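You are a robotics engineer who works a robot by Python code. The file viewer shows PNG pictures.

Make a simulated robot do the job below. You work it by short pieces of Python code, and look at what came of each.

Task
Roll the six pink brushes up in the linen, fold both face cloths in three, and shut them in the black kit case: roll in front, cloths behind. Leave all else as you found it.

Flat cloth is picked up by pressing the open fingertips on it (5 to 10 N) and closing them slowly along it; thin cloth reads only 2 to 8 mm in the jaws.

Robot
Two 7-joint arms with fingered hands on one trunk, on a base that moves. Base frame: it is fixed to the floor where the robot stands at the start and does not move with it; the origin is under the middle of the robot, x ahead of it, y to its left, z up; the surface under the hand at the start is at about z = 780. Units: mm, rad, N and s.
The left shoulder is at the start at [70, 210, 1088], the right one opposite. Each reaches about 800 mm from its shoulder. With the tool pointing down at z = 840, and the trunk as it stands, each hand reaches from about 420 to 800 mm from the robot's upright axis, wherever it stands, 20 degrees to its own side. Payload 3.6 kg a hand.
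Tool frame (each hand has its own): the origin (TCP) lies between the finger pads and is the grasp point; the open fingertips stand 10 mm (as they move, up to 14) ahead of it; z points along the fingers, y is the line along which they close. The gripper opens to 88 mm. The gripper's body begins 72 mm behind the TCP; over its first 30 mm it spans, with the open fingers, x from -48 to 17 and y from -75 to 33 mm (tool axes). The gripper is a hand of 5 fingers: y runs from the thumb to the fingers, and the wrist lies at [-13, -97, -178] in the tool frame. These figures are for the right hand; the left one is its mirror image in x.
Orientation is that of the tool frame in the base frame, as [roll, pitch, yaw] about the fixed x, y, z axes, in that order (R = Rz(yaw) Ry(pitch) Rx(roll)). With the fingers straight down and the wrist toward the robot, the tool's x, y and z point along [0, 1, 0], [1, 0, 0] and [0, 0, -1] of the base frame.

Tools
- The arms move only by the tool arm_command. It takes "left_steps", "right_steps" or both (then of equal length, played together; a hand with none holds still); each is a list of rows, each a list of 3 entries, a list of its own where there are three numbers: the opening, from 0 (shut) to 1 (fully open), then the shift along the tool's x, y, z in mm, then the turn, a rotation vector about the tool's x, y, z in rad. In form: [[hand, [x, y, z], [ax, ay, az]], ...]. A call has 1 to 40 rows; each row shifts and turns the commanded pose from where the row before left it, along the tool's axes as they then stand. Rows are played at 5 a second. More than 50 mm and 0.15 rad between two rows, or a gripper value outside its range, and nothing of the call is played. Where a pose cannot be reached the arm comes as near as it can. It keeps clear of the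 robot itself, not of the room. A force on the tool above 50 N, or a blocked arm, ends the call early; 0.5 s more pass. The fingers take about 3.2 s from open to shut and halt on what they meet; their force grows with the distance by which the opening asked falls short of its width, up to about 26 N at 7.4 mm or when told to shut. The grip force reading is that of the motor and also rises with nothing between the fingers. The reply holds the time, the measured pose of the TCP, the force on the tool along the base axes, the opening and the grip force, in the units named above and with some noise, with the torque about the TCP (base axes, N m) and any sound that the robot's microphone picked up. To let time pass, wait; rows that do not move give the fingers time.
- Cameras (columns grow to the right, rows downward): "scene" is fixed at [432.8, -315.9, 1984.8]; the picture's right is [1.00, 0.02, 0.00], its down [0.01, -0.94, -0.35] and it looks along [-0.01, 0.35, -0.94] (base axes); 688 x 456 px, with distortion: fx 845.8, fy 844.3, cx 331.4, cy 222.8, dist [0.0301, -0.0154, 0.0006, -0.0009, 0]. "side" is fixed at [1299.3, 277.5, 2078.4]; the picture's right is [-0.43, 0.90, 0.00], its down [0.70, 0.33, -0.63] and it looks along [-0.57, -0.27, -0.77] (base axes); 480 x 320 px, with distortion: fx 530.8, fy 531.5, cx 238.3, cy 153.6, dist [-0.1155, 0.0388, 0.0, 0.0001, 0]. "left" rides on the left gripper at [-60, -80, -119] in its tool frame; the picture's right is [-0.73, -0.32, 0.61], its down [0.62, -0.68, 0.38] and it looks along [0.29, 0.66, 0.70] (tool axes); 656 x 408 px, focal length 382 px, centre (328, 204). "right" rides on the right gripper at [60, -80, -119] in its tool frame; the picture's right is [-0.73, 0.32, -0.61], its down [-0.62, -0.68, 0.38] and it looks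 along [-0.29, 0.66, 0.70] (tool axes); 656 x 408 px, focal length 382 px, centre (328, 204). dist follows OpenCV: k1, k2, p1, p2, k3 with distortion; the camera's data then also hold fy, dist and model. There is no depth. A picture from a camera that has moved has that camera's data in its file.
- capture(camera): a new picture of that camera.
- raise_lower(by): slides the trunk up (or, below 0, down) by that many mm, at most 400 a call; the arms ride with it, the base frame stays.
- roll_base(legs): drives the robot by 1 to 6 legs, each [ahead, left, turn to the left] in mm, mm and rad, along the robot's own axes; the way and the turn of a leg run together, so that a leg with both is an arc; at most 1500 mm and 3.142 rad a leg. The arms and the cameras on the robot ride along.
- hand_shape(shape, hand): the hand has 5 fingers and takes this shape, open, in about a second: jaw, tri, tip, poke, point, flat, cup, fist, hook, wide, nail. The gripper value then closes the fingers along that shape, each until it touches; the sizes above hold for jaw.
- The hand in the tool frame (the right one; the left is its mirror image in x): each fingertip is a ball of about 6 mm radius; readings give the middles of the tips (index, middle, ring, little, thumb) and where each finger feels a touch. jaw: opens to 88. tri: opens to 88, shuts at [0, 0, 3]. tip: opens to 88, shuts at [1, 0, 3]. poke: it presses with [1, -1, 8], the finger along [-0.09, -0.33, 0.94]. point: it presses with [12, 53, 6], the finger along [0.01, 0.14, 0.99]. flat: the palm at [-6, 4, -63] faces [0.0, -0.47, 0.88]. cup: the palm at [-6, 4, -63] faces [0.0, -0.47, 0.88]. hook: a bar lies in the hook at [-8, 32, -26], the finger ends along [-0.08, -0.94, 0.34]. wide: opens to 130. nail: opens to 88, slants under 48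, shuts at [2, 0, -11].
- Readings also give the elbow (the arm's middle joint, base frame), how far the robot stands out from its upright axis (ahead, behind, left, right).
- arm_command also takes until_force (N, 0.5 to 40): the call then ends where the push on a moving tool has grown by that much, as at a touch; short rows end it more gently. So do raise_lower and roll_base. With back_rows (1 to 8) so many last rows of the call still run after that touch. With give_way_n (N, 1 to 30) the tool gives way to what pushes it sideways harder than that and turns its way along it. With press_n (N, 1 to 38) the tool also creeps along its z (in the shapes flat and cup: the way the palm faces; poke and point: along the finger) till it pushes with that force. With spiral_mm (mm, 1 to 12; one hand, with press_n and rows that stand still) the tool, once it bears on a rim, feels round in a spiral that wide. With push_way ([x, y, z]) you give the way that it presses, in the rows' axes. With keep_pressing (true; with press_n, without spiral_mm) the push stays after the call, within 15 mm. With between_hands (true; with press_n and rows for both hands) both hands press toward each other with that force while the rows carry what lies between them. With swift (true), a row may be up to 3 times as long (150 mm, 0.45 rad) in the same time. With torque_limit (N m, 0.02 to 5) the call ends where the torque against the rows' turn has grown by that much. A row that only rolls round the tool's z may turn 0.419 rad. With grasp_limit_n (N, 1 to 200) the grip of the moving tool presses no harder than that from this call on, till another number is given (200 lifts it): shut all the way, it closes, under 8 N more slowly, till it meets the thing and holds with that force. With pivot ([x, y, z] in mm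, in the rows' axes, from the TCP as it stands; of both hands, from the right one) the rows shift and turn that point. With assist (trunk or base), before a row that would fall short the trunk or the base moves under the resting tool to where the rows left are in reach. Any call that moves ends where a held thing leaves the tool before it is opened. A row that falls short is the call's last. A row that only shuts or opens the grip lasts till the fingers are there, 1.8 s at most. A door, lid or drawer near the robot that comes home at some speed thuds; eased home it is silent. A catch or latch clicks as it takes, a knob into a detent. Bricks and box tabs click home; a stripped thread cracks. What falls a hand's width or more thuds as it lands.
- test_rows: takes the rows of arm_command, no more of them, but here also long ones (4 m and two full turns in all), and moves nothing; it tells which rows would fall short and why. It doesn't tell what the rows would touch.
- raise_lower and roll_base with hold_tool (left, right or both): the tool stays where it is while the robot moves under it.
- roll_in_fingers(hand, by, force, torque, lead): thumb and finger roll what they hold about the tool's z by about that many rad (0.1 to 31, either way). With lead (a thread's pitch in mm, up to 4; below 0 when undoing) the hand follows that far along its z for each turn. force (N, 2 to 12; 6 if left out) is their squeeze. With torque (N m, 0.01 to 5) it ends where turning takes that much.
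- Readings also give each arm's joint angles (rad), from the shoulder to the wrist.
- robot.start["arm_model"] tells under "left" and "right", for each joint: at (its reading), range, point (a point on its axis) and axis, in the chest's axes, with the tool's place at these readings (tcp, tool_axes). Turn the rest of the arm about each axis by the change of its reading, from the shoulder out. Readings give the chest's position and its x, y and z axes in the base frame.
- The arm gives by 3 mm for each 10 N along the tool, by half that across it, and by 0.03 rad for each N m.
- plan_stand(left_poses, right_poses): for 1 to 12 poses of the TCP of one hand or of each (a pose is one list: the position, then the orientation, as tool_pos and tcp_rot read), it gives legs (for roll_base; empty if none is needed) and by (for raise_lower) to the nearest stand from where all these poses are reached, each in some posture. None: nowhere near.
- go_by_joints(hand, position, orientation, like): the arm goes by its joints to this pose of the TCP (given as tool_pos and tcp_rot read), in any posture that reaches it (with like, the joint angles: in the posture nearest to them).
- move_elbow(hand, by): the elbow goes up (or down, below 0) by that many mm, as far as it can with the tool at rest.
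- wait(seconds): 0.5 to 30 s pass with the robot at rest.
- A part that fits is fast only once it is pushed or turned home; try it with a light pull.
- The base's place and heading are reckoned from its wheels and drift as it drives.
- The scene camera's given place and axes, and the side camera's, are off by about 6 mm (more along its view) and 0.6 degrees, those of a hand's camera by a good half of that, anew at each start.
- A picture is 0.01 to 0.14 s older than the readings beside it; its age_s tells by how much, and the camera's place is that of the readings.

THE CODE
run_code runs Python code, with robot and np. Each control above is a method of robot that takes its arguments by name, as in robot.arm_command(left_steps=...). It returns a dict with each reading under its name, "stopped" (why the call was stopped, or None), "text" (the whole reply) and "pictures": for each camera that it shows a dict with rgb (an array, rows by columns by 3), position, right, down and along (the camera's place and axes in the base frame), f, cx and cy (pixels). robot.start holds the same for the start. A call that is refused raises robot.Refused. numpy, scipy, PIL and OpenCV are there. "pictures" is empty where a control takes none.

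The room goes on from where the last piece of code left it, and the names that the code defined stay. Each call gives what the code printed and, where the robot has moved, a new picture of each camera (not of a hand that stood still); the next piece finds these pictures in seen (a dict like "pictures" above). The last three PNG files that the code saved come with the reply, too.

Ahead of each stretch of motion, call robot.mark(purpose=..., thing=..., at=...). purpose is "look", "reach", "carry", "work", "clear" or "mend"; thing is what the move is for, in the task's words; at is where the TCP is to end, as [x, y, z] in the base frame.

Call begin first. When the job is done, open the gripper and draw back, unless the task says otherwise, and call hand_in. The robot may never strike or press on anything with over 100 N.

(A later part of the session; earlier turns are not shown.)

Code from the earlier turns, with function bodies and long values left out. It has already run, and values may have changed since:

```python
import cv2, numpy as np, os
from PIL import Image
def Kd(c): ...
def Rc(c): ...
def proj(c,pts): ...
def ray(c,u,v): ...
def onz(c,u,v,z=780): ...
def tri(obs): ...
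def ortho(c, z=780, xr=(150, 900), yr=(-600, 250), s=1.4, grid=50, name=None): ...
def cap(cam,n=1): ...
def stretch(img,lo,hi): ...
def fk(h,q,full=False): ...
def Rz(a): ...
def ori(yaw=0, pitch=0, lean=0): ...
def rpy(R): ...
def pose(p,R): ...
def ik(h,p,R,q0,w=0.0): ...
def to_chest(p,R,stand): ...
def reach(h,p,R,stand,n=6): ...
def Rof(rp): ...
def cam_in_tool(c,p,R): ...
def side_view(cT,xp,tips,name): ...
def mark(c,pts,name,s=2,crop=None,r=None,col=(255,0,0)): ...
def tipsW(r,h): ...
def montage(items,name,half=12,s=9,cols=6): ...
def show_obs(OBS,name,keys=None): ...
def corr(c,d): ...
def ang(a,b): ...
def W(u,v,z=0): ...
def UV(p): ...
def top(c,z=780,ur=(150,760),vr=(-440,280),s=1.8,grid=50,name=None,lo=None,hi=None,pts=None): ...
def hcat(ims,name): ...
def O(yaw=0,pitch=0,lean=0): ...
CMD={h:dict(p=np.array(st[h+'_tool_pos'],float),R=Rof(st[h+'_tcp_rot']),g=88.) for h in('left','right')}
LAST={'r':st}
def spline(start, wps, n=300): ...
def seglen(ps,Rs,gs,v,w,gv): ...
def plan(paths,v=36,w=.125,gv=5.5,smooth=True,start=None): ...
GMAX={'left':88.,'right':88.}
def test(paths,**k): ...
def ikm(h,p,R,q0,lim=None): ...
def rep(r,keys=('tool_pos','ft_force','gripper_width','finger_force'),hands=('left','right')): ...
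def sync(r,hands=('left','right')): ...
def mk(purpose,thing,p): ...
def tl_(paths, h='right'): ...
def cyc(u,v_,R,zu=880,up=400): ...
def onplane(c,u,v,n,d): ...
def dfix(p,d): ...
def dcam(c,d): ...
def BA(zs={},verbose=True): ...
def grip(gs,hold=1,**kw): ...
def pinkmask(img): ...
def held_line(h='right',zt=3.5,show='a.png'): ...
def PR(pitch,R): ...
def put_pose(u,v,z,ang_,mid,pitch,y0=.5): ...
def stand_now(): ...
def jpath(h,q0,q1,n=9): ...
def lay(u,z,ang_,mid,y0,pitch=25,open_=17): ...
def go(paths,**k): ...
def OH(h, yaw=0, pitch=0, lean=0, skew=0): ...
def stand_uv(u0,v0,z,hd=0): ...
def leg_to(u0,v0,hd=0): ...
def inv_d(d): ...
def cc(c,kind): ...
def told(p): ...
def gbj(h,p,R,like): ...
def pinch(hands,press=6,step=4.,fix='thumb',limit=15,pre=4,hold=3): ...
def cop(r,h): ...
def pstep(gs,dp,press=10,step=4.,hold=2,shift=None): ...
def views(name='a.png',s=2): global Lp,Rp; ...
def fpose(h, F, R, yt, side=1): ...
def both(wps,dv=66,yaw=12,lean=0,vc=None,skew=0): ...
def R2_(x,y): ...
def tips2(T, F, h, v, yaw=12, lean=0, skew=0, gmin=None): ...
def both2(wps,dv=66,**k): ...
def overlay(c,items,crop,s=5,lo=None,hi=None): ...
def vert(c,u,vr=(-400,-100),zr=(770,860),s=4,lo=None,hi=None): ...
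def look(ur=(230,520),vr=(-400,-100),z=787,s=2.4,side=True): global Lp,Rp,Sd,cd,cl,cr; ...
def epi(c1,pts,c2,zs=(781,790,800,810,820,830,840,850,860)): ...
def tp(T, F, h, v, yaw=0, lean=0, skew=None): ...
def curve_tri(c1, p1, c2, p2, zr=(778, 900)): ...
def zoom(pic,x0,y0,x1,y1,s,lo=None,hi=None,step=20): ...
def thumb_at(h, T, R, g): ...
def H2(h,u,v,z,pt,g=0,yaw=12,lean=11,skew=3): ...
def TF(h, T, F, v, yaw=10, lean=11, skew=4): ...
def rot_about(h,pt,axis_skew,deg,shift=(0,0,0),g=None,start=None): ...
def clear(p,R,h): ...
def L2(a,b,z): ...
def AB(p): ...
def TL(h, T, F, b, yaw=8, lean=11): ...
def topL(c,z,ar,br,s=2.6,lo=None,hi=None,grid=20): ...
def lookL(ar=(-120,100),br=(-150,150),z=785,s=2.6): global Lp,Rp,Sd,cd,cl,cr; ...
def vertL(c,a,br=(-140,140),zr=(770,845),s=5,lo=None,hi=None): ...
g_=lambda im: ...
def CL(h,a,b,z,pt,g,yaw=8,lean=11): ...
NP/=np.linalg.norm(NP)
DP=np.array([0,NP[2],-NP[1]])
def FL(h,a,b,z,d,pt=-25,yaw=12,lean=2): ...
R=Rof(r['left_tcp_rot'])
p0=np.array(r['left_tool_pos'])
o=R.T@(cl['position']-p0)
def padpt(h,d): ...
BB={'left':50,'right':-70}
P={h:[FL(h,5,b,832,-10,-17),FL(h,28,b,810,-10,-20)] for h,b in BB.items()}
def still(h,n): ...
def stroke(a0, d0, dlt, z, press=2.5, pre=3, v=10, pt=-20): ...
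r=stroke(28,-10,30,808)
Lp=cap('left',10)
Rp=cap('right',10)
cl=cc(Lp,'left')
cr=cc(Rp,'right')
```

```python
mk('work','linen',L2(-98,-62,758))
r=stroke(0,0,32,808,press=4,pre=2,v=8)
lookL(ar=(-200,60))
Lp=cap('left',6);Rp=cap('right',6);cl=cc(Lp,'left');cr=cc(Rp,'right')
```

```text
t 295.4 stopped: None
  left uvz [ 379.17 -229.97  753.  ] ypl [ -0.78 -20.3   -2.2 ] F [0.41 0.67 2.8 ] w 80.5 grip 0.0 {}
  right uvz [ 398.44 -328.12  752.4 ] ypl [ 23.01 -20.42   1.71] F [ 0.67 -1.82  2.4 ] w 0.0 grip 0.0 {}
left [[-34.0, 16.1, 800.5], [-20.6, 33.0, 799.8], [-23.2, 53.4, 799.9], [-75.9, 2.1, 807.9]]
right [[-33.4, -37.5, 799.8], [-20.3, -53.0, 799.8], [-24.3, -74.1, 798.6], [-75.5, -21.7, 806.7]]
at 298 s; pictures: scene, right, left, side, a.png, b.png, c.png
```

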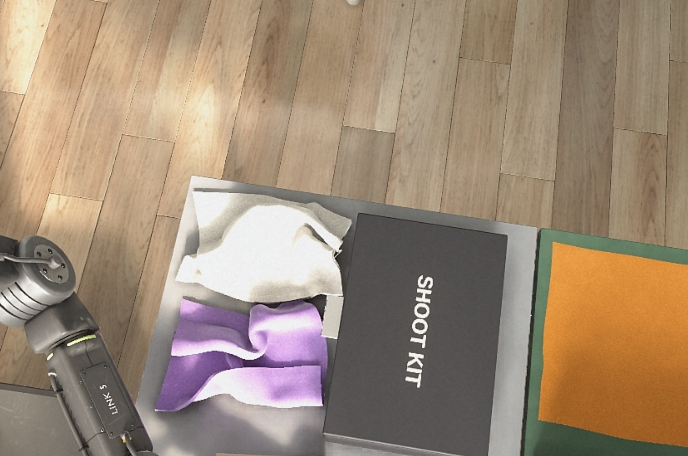

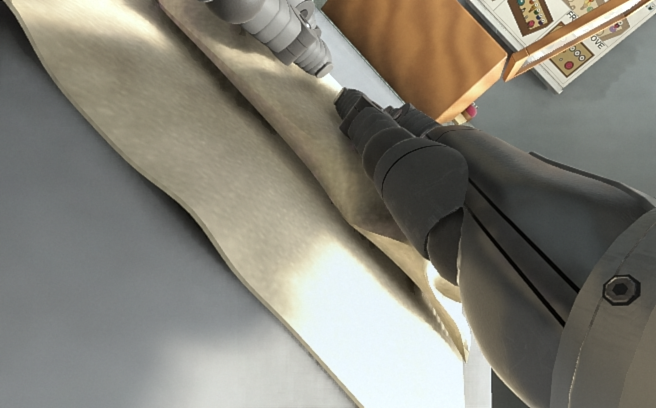

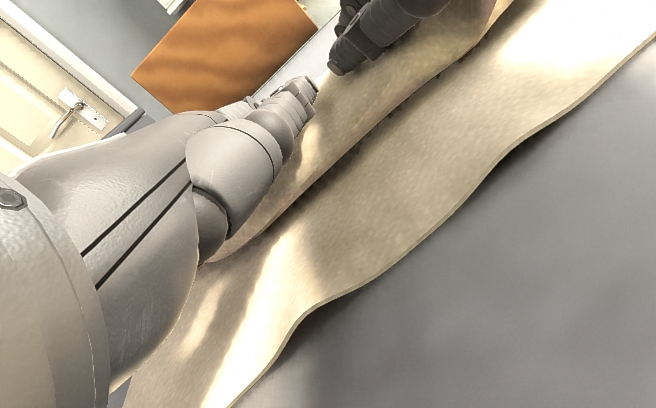

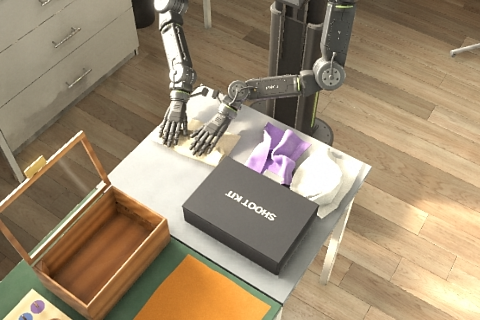

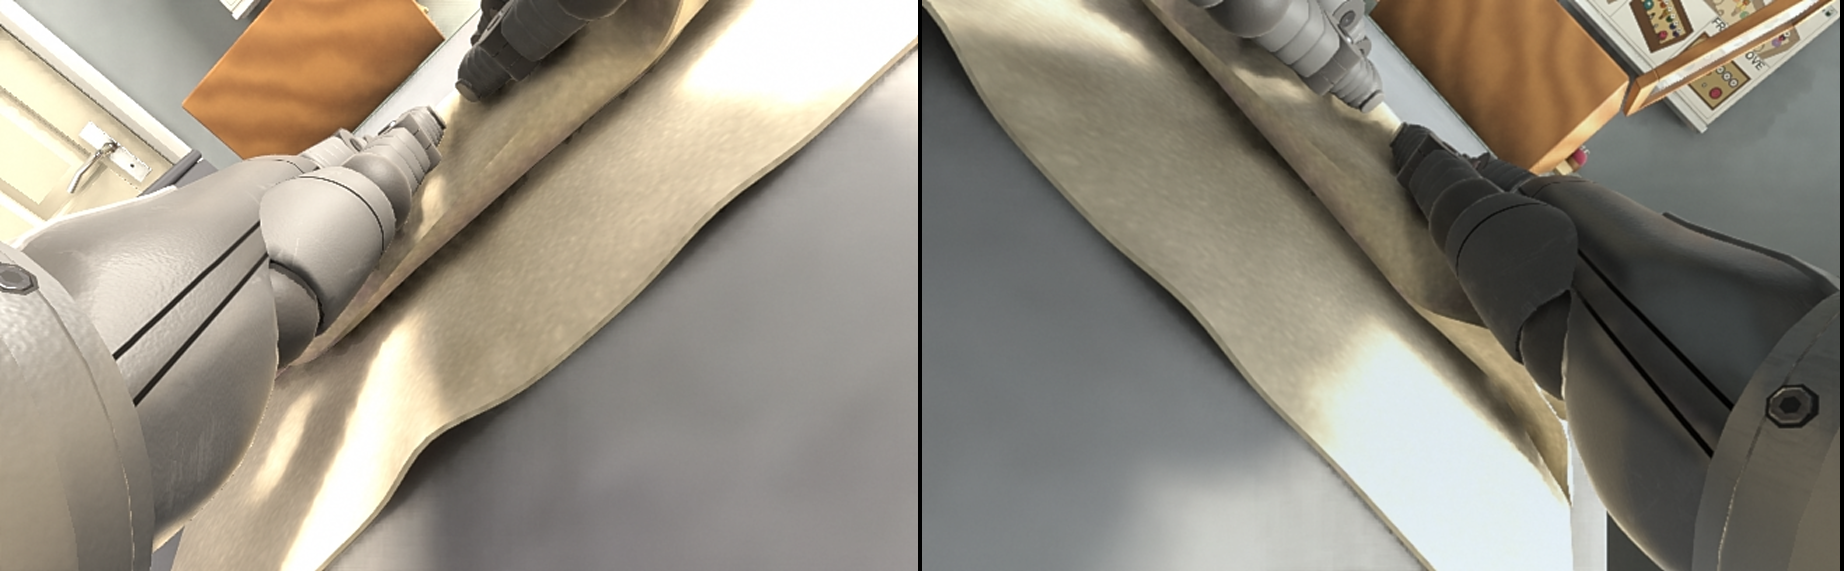

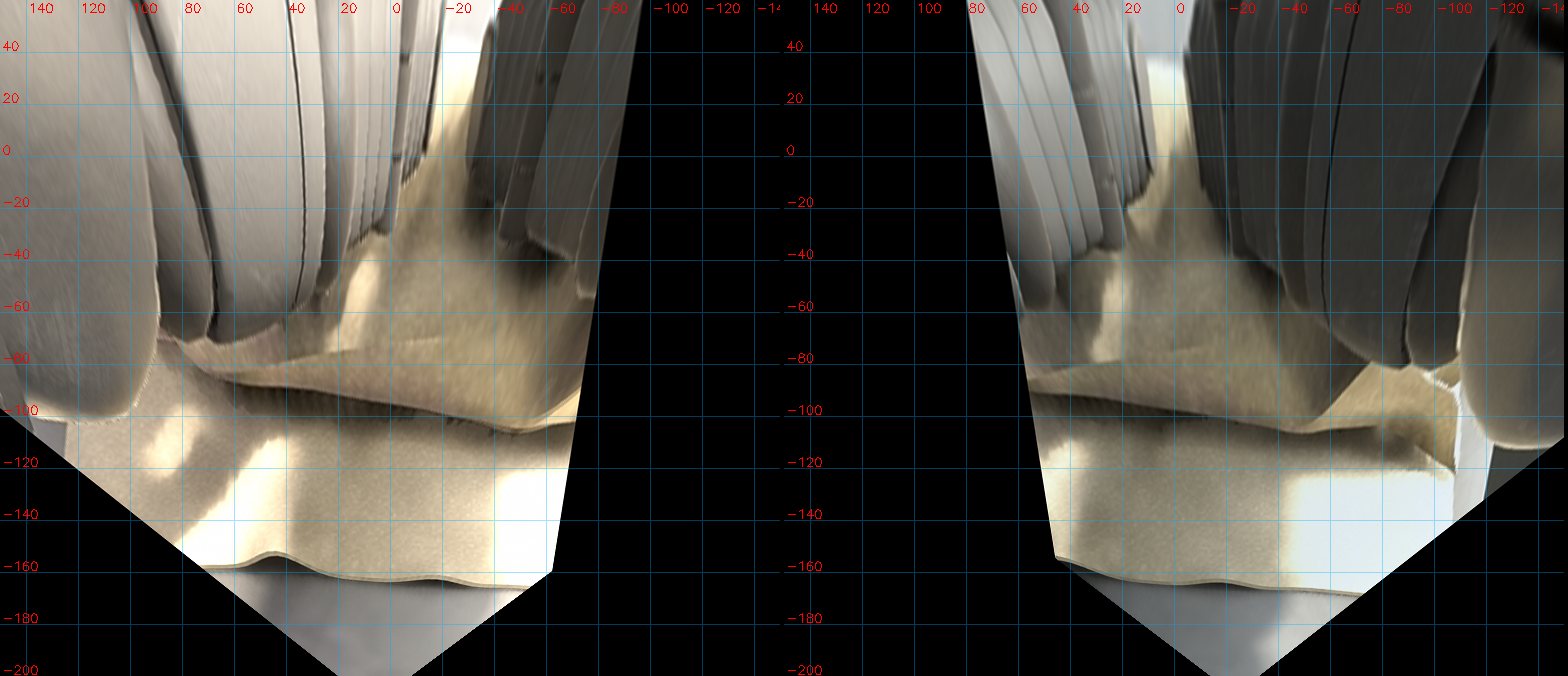

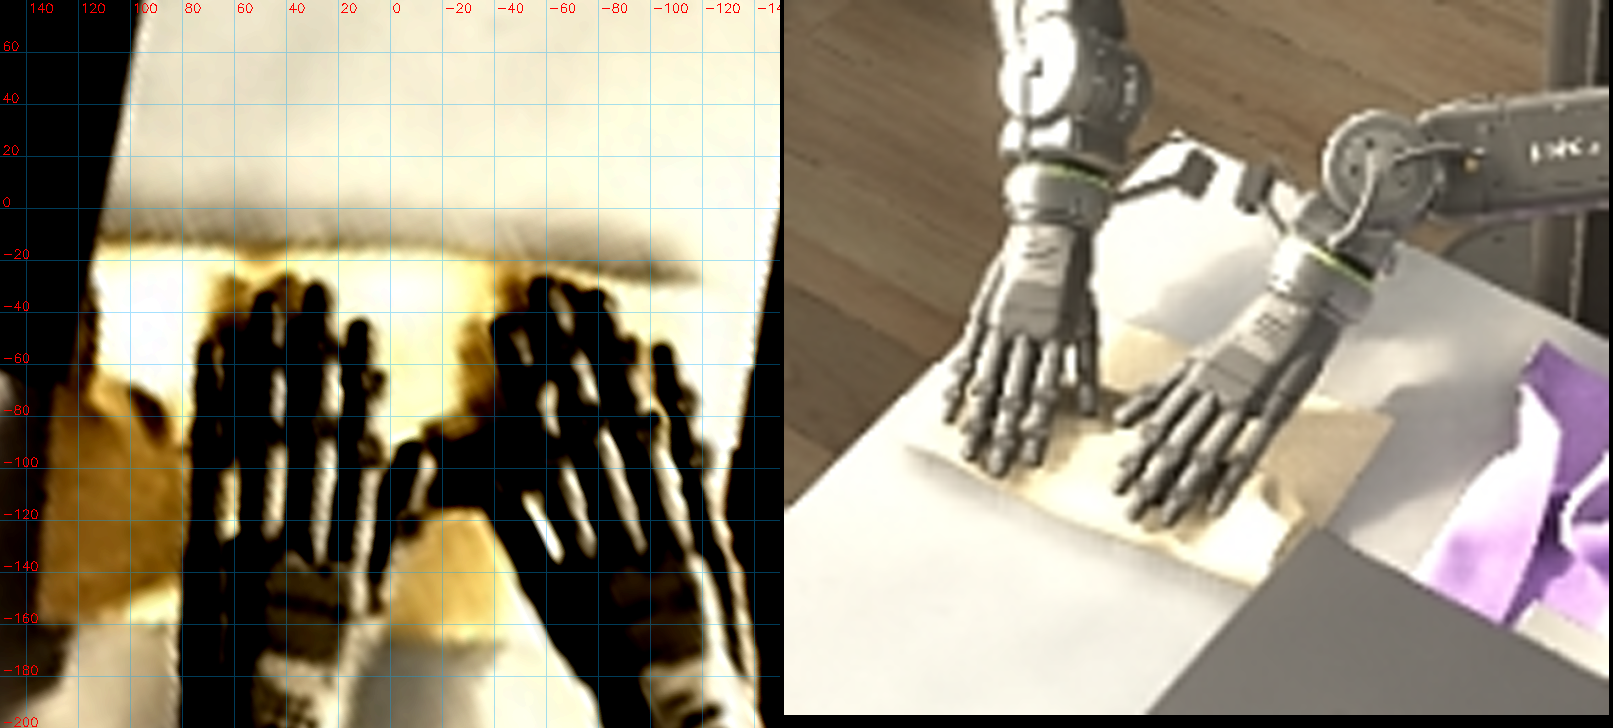

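```python
sync(LAST['r'])
P={'left':[FL('left',-52,52,822,40,-19),CL('left',-125,70,835,-8,88,12,2)],'right':[FL('right',-52,-72,822,40,-19),CL('right',-130,-68,835,-8,88,12,2)]}
mk('mend','linen',P['right'][-1][0])
r=go(P,v=22,w=.1)
LF=dict(o=UV(L2(-58,0,0))[:2],sk=7.);print(LF)
lookL(ar=(-140,100))
```

```text
rows 5 t 299.4 stopped: None
  left uvz [ 348.34 -205.67  834.6 ] ypl [-1.09 -7.6  -0.4 ] F [ 0.17  0.23 -0.2 ] w 0.0 grip 0.1 {}
  right uvz [ 370.45 -341.3   833.7 ] ypl [23.11 -7.48  0.29] F [-0.53 -1.19 -0.9 ] w 80.5 grip 0.1 {}
{'o': array([ 427.07, -261.07]), 'sk': 7.0}
left [[4.0, 43.9, 866.4], [15.9, 61.7, 861.5], [9.9, 81.6, 865.9], [-34.7, 25.7, 880.5]]
right [[4.8, -42.4, 865.2], [19.6, -57.2, 860.1], [17.4, -78.3, 863.7], [-34.7, -28.4, 878.9]]
at 299 s; pictures: scene, right, left, side, a.png, b.png, c.png
```

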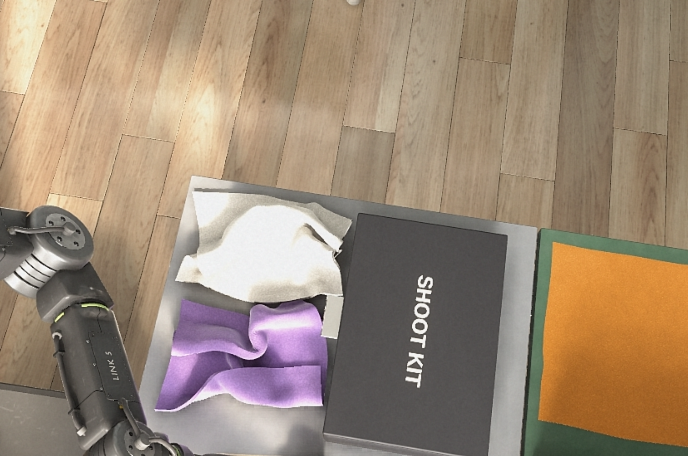

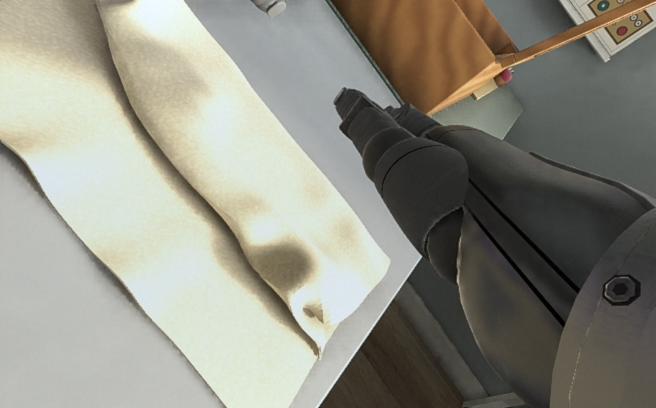

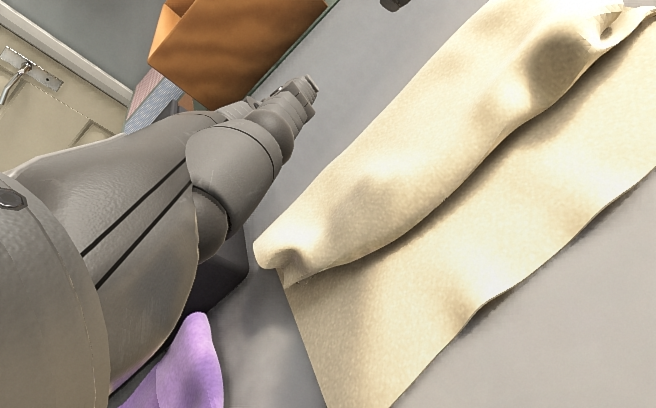

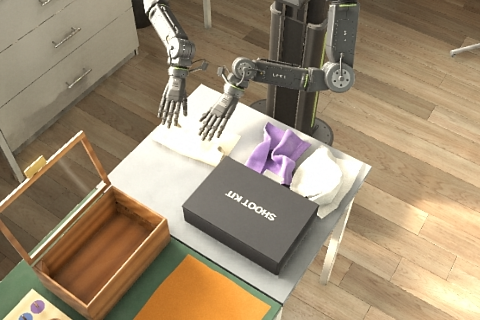

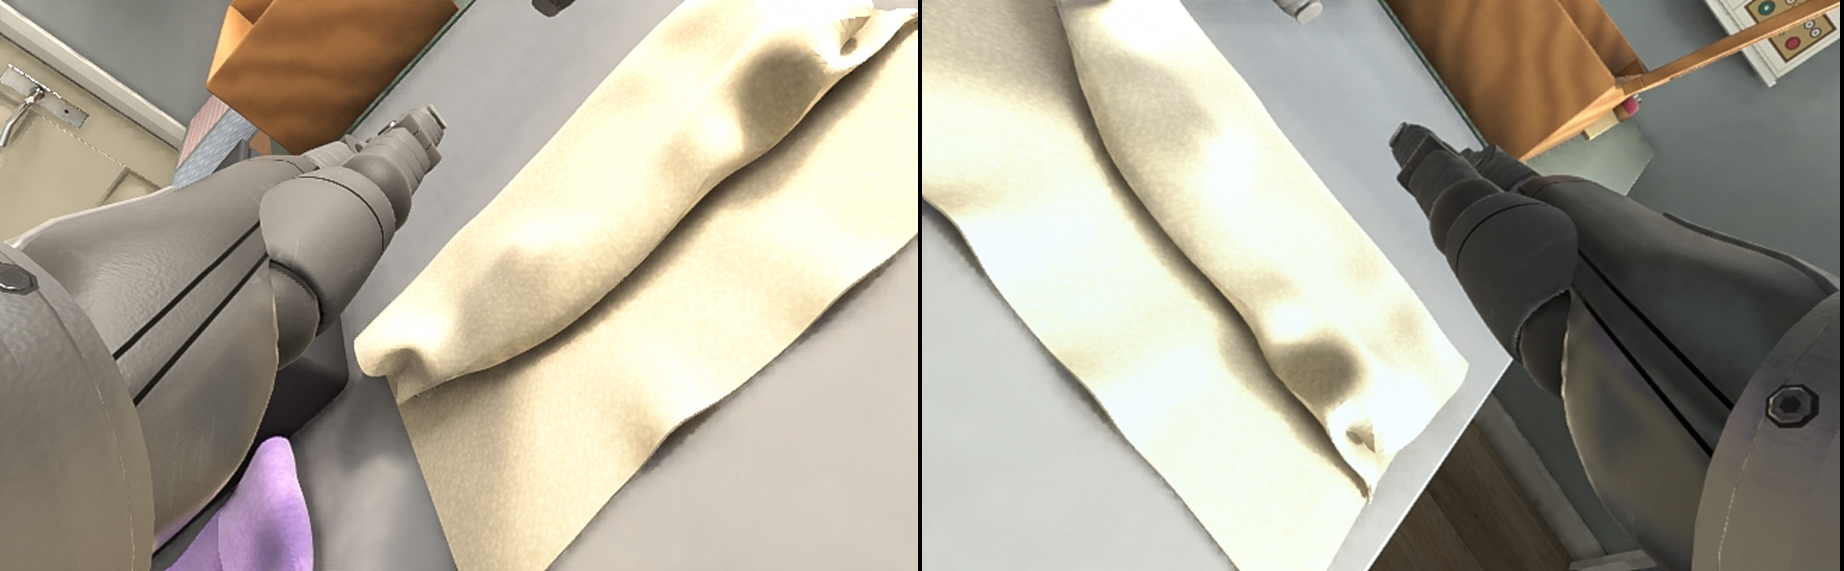

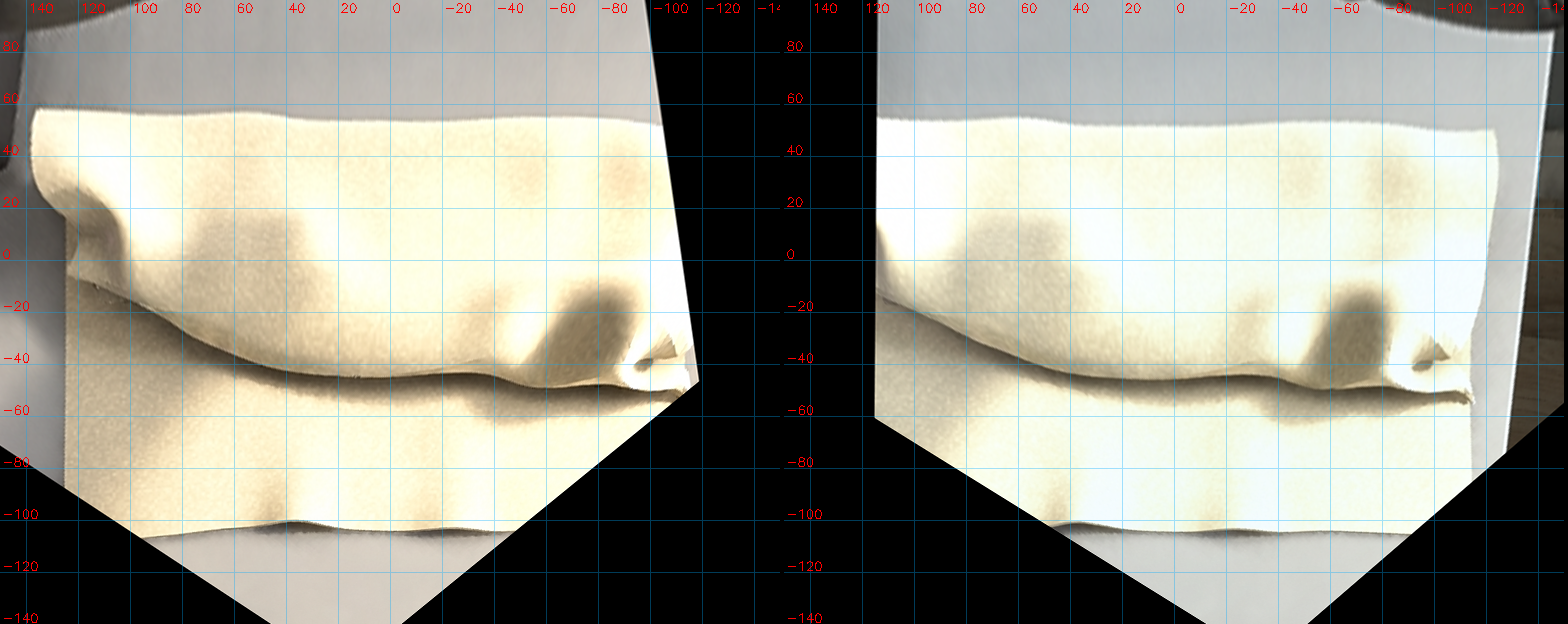

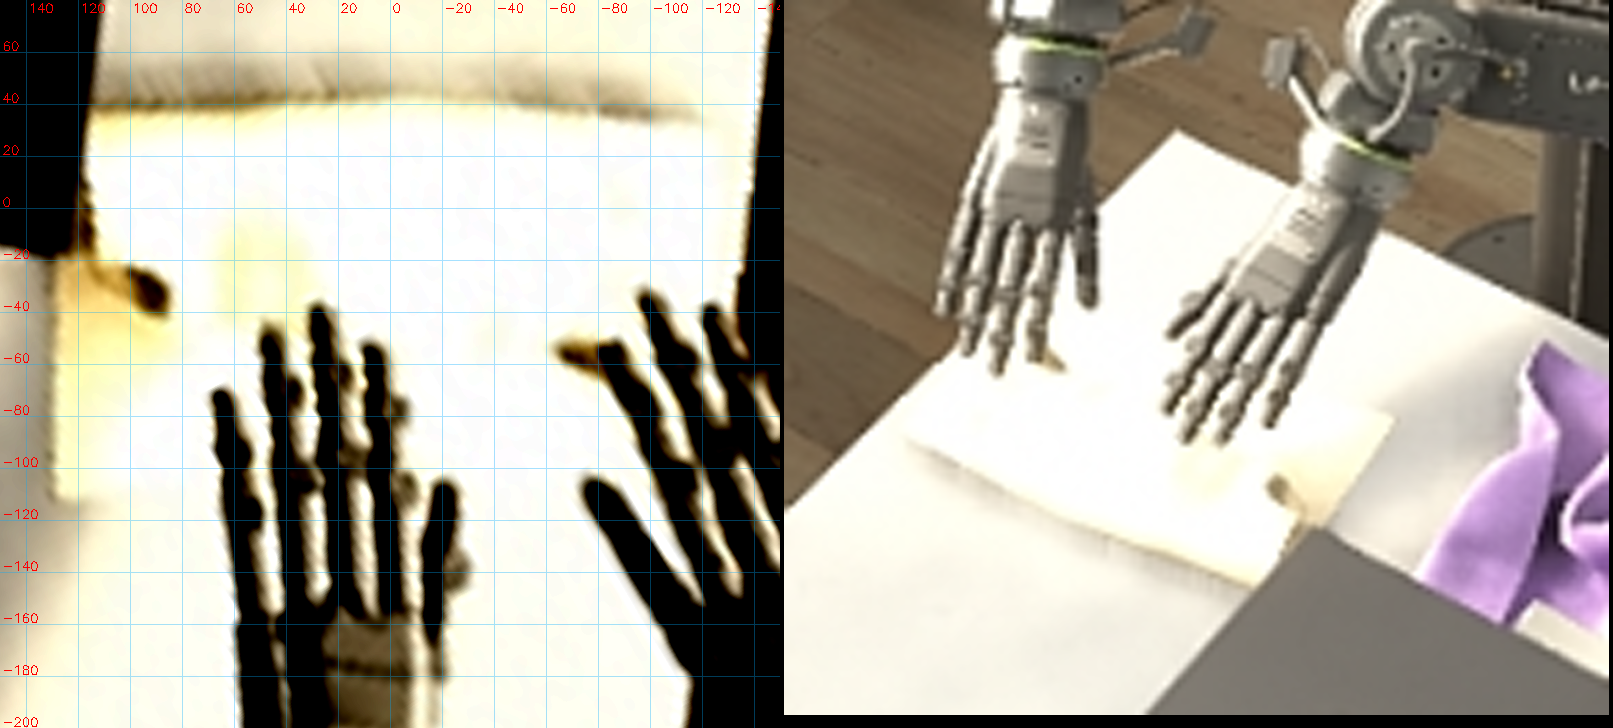

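```python
r=robot.hand_shape(shape='wide',hand='left');r=robot.hand_shape(shape='wide',hand='right');sync(r)
for h in('left','right'): GMAX[h]=130.;CMD[h]['g']=130.
print(r['left_fingertips'],r['right_fingertips'])
def ztip(g): return float(np.interp(g,[0,60,88,105,130],[3,3,1.7,-2.5,-11]))
def TL(h,T,F,b,yaw=8,lean=11):
    T=np.array(T,float);F=np.array(F,float);d=F-T;L=np.linalg.norm(d)/np.cos(np.radians(yaw));pt=np.degrees(np.arctan2(-d[1],d[0]))
    R=Rz(np.radians(LF['sk']))@OH(h,yaw,pt,lean,0);g=float(np.clip(L-12,0,GMAX[h]))
    return L2(T[0],b,T[1])-R@np.array([0,-(g/2+6),ztip(g)]),R,g
bL,bR=48,-58
P={'left':[TL('left',(-61,815),(53,817),bL)],'right':[TL('right',(-63,815),(51,817),bR)]}
mk('mend','linen',P['right'][-1][0])
r=go(P,v=16,w=.08,gv=7)
print(r['left_fingertips'],r['right_fingertips'])
lookL(ar=(-140,100))
```

```text
[[-5.1, 71.3, -11.8], [8.4, 71.3, -11.0], [23.0, 71.3, -14.6], [38.9, 65.4, -31.6], [-0.1, -70.7, -12.6]] [[5.0, 69.5, -12.3], [-9.4, 72.4, -10.6], [-22.3, 74.7, -14.3], [-40.2, 65.0, -32.2], [8.0, -62.7, -7.2]]
rows 5 t 303.7 stopped: None
  left uvz [ 418.7  -221.78  814.1 ] ypl [ -0.91  -1.21 -10.89] F [ 0.21 -0.78 -0.6 ] w 102.4 grip 0.1 {}
  right uvz [ 427.39 -311.16  812.6 ] ypl [15.02 -0.88 10.72] F [-0.55 -1.09  0.1 ] w 104.9 grip 0.2 {}
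[[-4.7, 56.9, -2.0], [8.8, 57.4, -0.8], [23.4, 58.4, -5.1], [36.6, 55.4, -20.7], [0.2, -57.5, -2.5]] [[4.9, 56.9, -1.1], [-9.1, 57.9, -1.2], [-23.7, 58.0, -3.4], [-36.2, 55.4, -21.4], [0.4, -57.3, -3.0]]
left [[52.2, 28.0, 818.2], [54.6, 40.8, 814.4], [57.6, 55.7, 815.9], [-60.4, 48.6, 815.3]]
right [[49.9, -37.3, 815.5], [52.8, -50.8, 813.0], [55.0, -65.4, 812.4], [-62.5, -57.9, 814.7]]
at 304 s; pictures: scene, right, left, side, a.png, b.png, c.png
```

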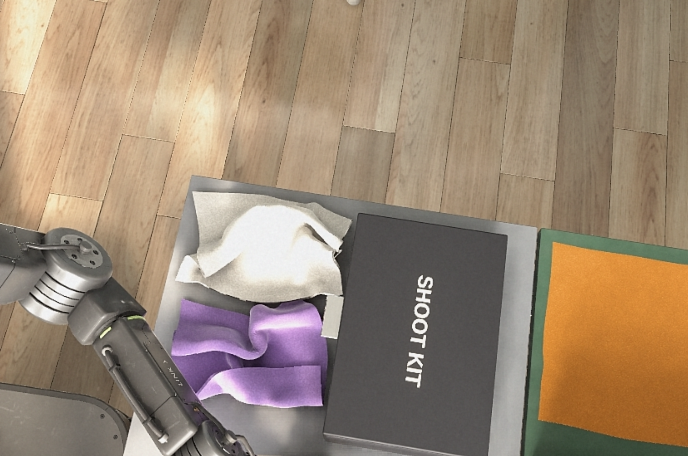

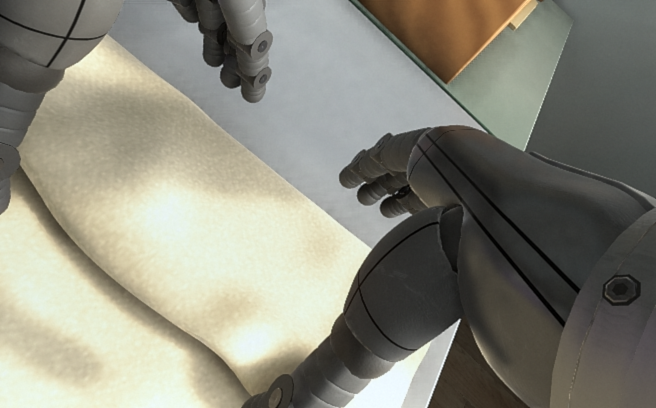

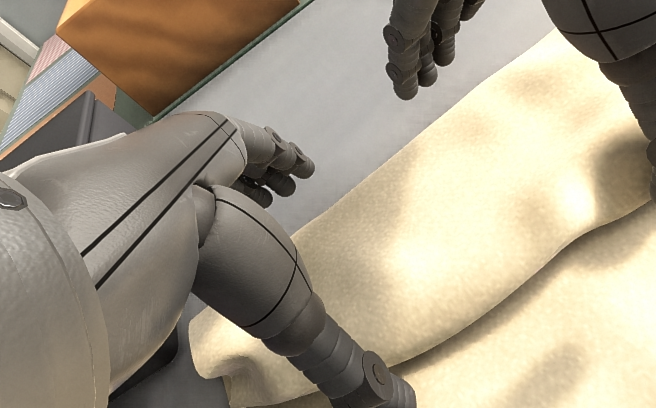

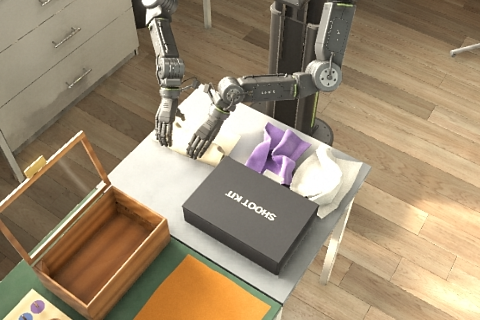

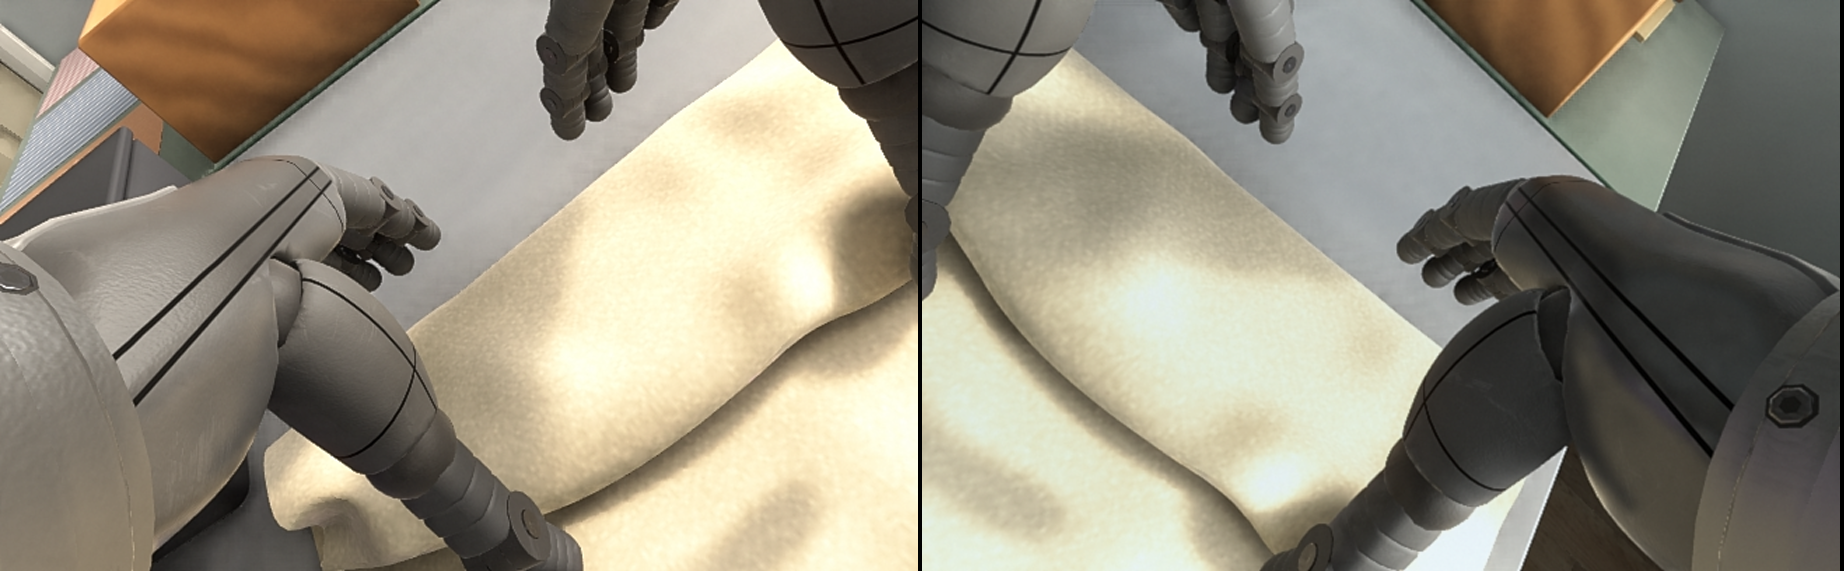

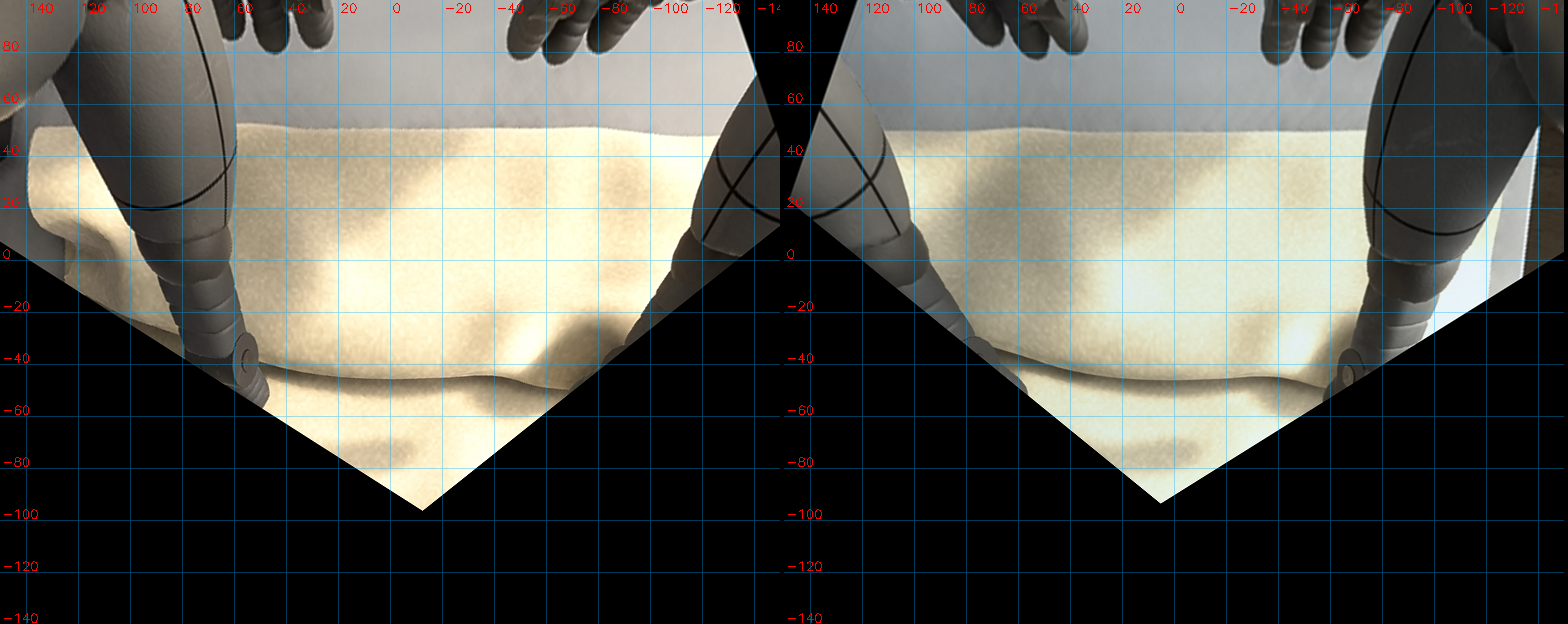

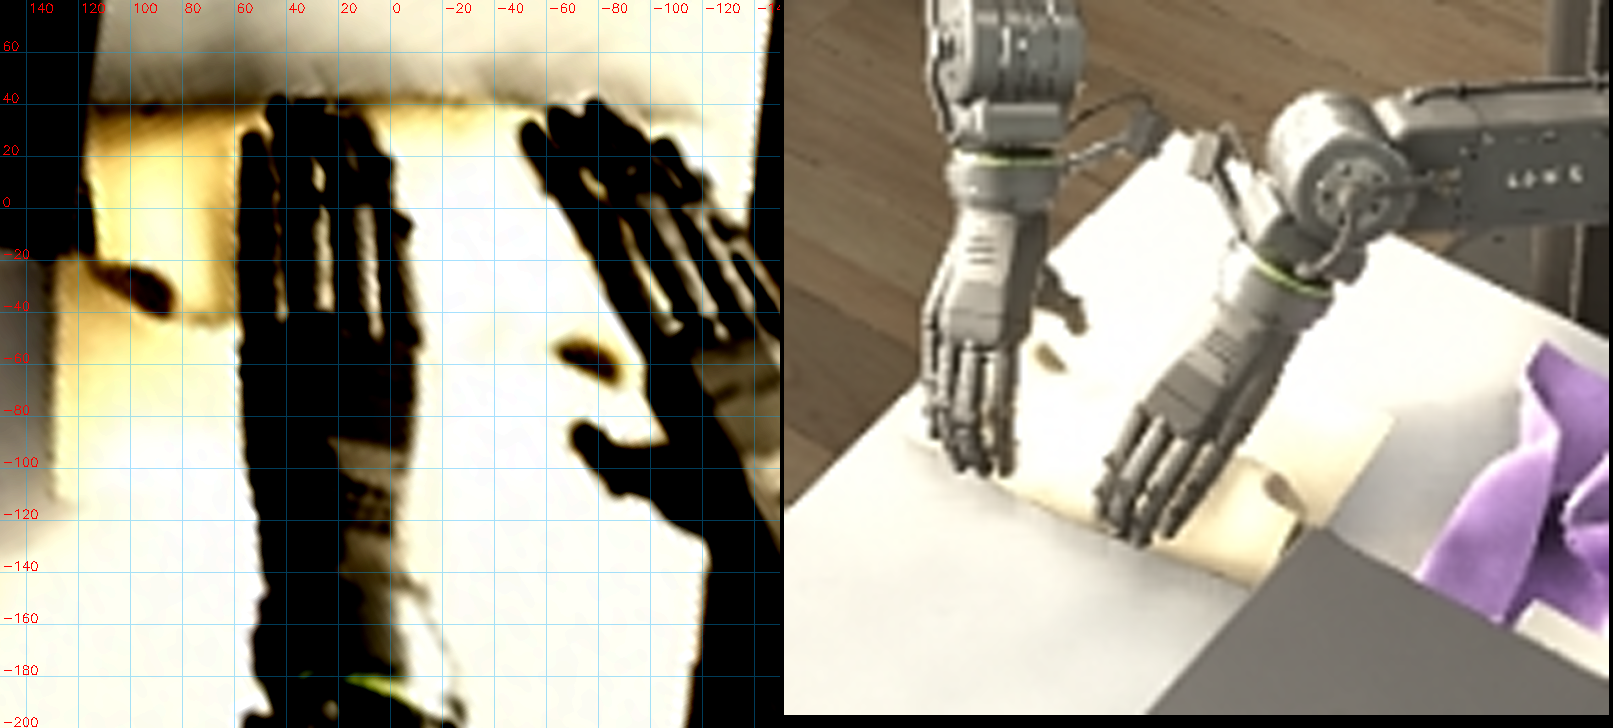

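```python
P={'left':[TL('left',(-56,792),(50,792.5),bL),TL('left',(-30,791.5),(48,792),bL-2),TL('left',(-4,791.5),(48,792),bL-4)],
   'right':[TL('right',(-60,792),(49,792.5),bR),TL('right',(-32,791.5),(47,792),bR+2),TL('right',(-5,791.5),(47,792),bR+4)]}
mk('mend','linen',P['right'][-1][0])
try: r=go(P,v=9,w=.08,gv=4,grasp_limit_n=10)
except RuntimeError as e: print(e)
lookL(ar=(-140,100))
```

```text
rows 17 t 307.6 stopped: None
  left uvz [ 444.57 -217.6   794.6 ] ypl [ -0.91  -0.6  -11.  ] F [-0.68  0.51 -0.7 ] w 71.8 grip 9.9 {'left_touch': [[-5.5, 38.1, 3.9], [8.9, 36.2, 4.1], [22.1, 35.4, -0.2], None, [-0.1, -33.8, 3.4]]}
  right uvz [ 454.68 -309.1   793.9 ] ypl [14.89 -0.37 10.71] F [-1.14 -1.88  1.2 ] w 72.9 grip 9.9 {'right_touch': [[6.6, 36.4, 4.0], [-8.4, 33.6, 4.7], [-22.2, 29.6, 1.0], None, [-0.4, -37.8, 2.8]]}
left [[62.8, 29.8, 791.5], [63.7, 44.1, 790.4], [66.7, 58.1, 790.8], [-14.7, 46.1, 791.7]]
right [[60.2, -39.7, 790.9], [60.7, -54.1, 790.0], [59.2, -69.0, 789.6], [-19.7, -55.8, 790.2]]
at 308 s; pictures: scene, right, left, side, a.png, b.png, c.png
```

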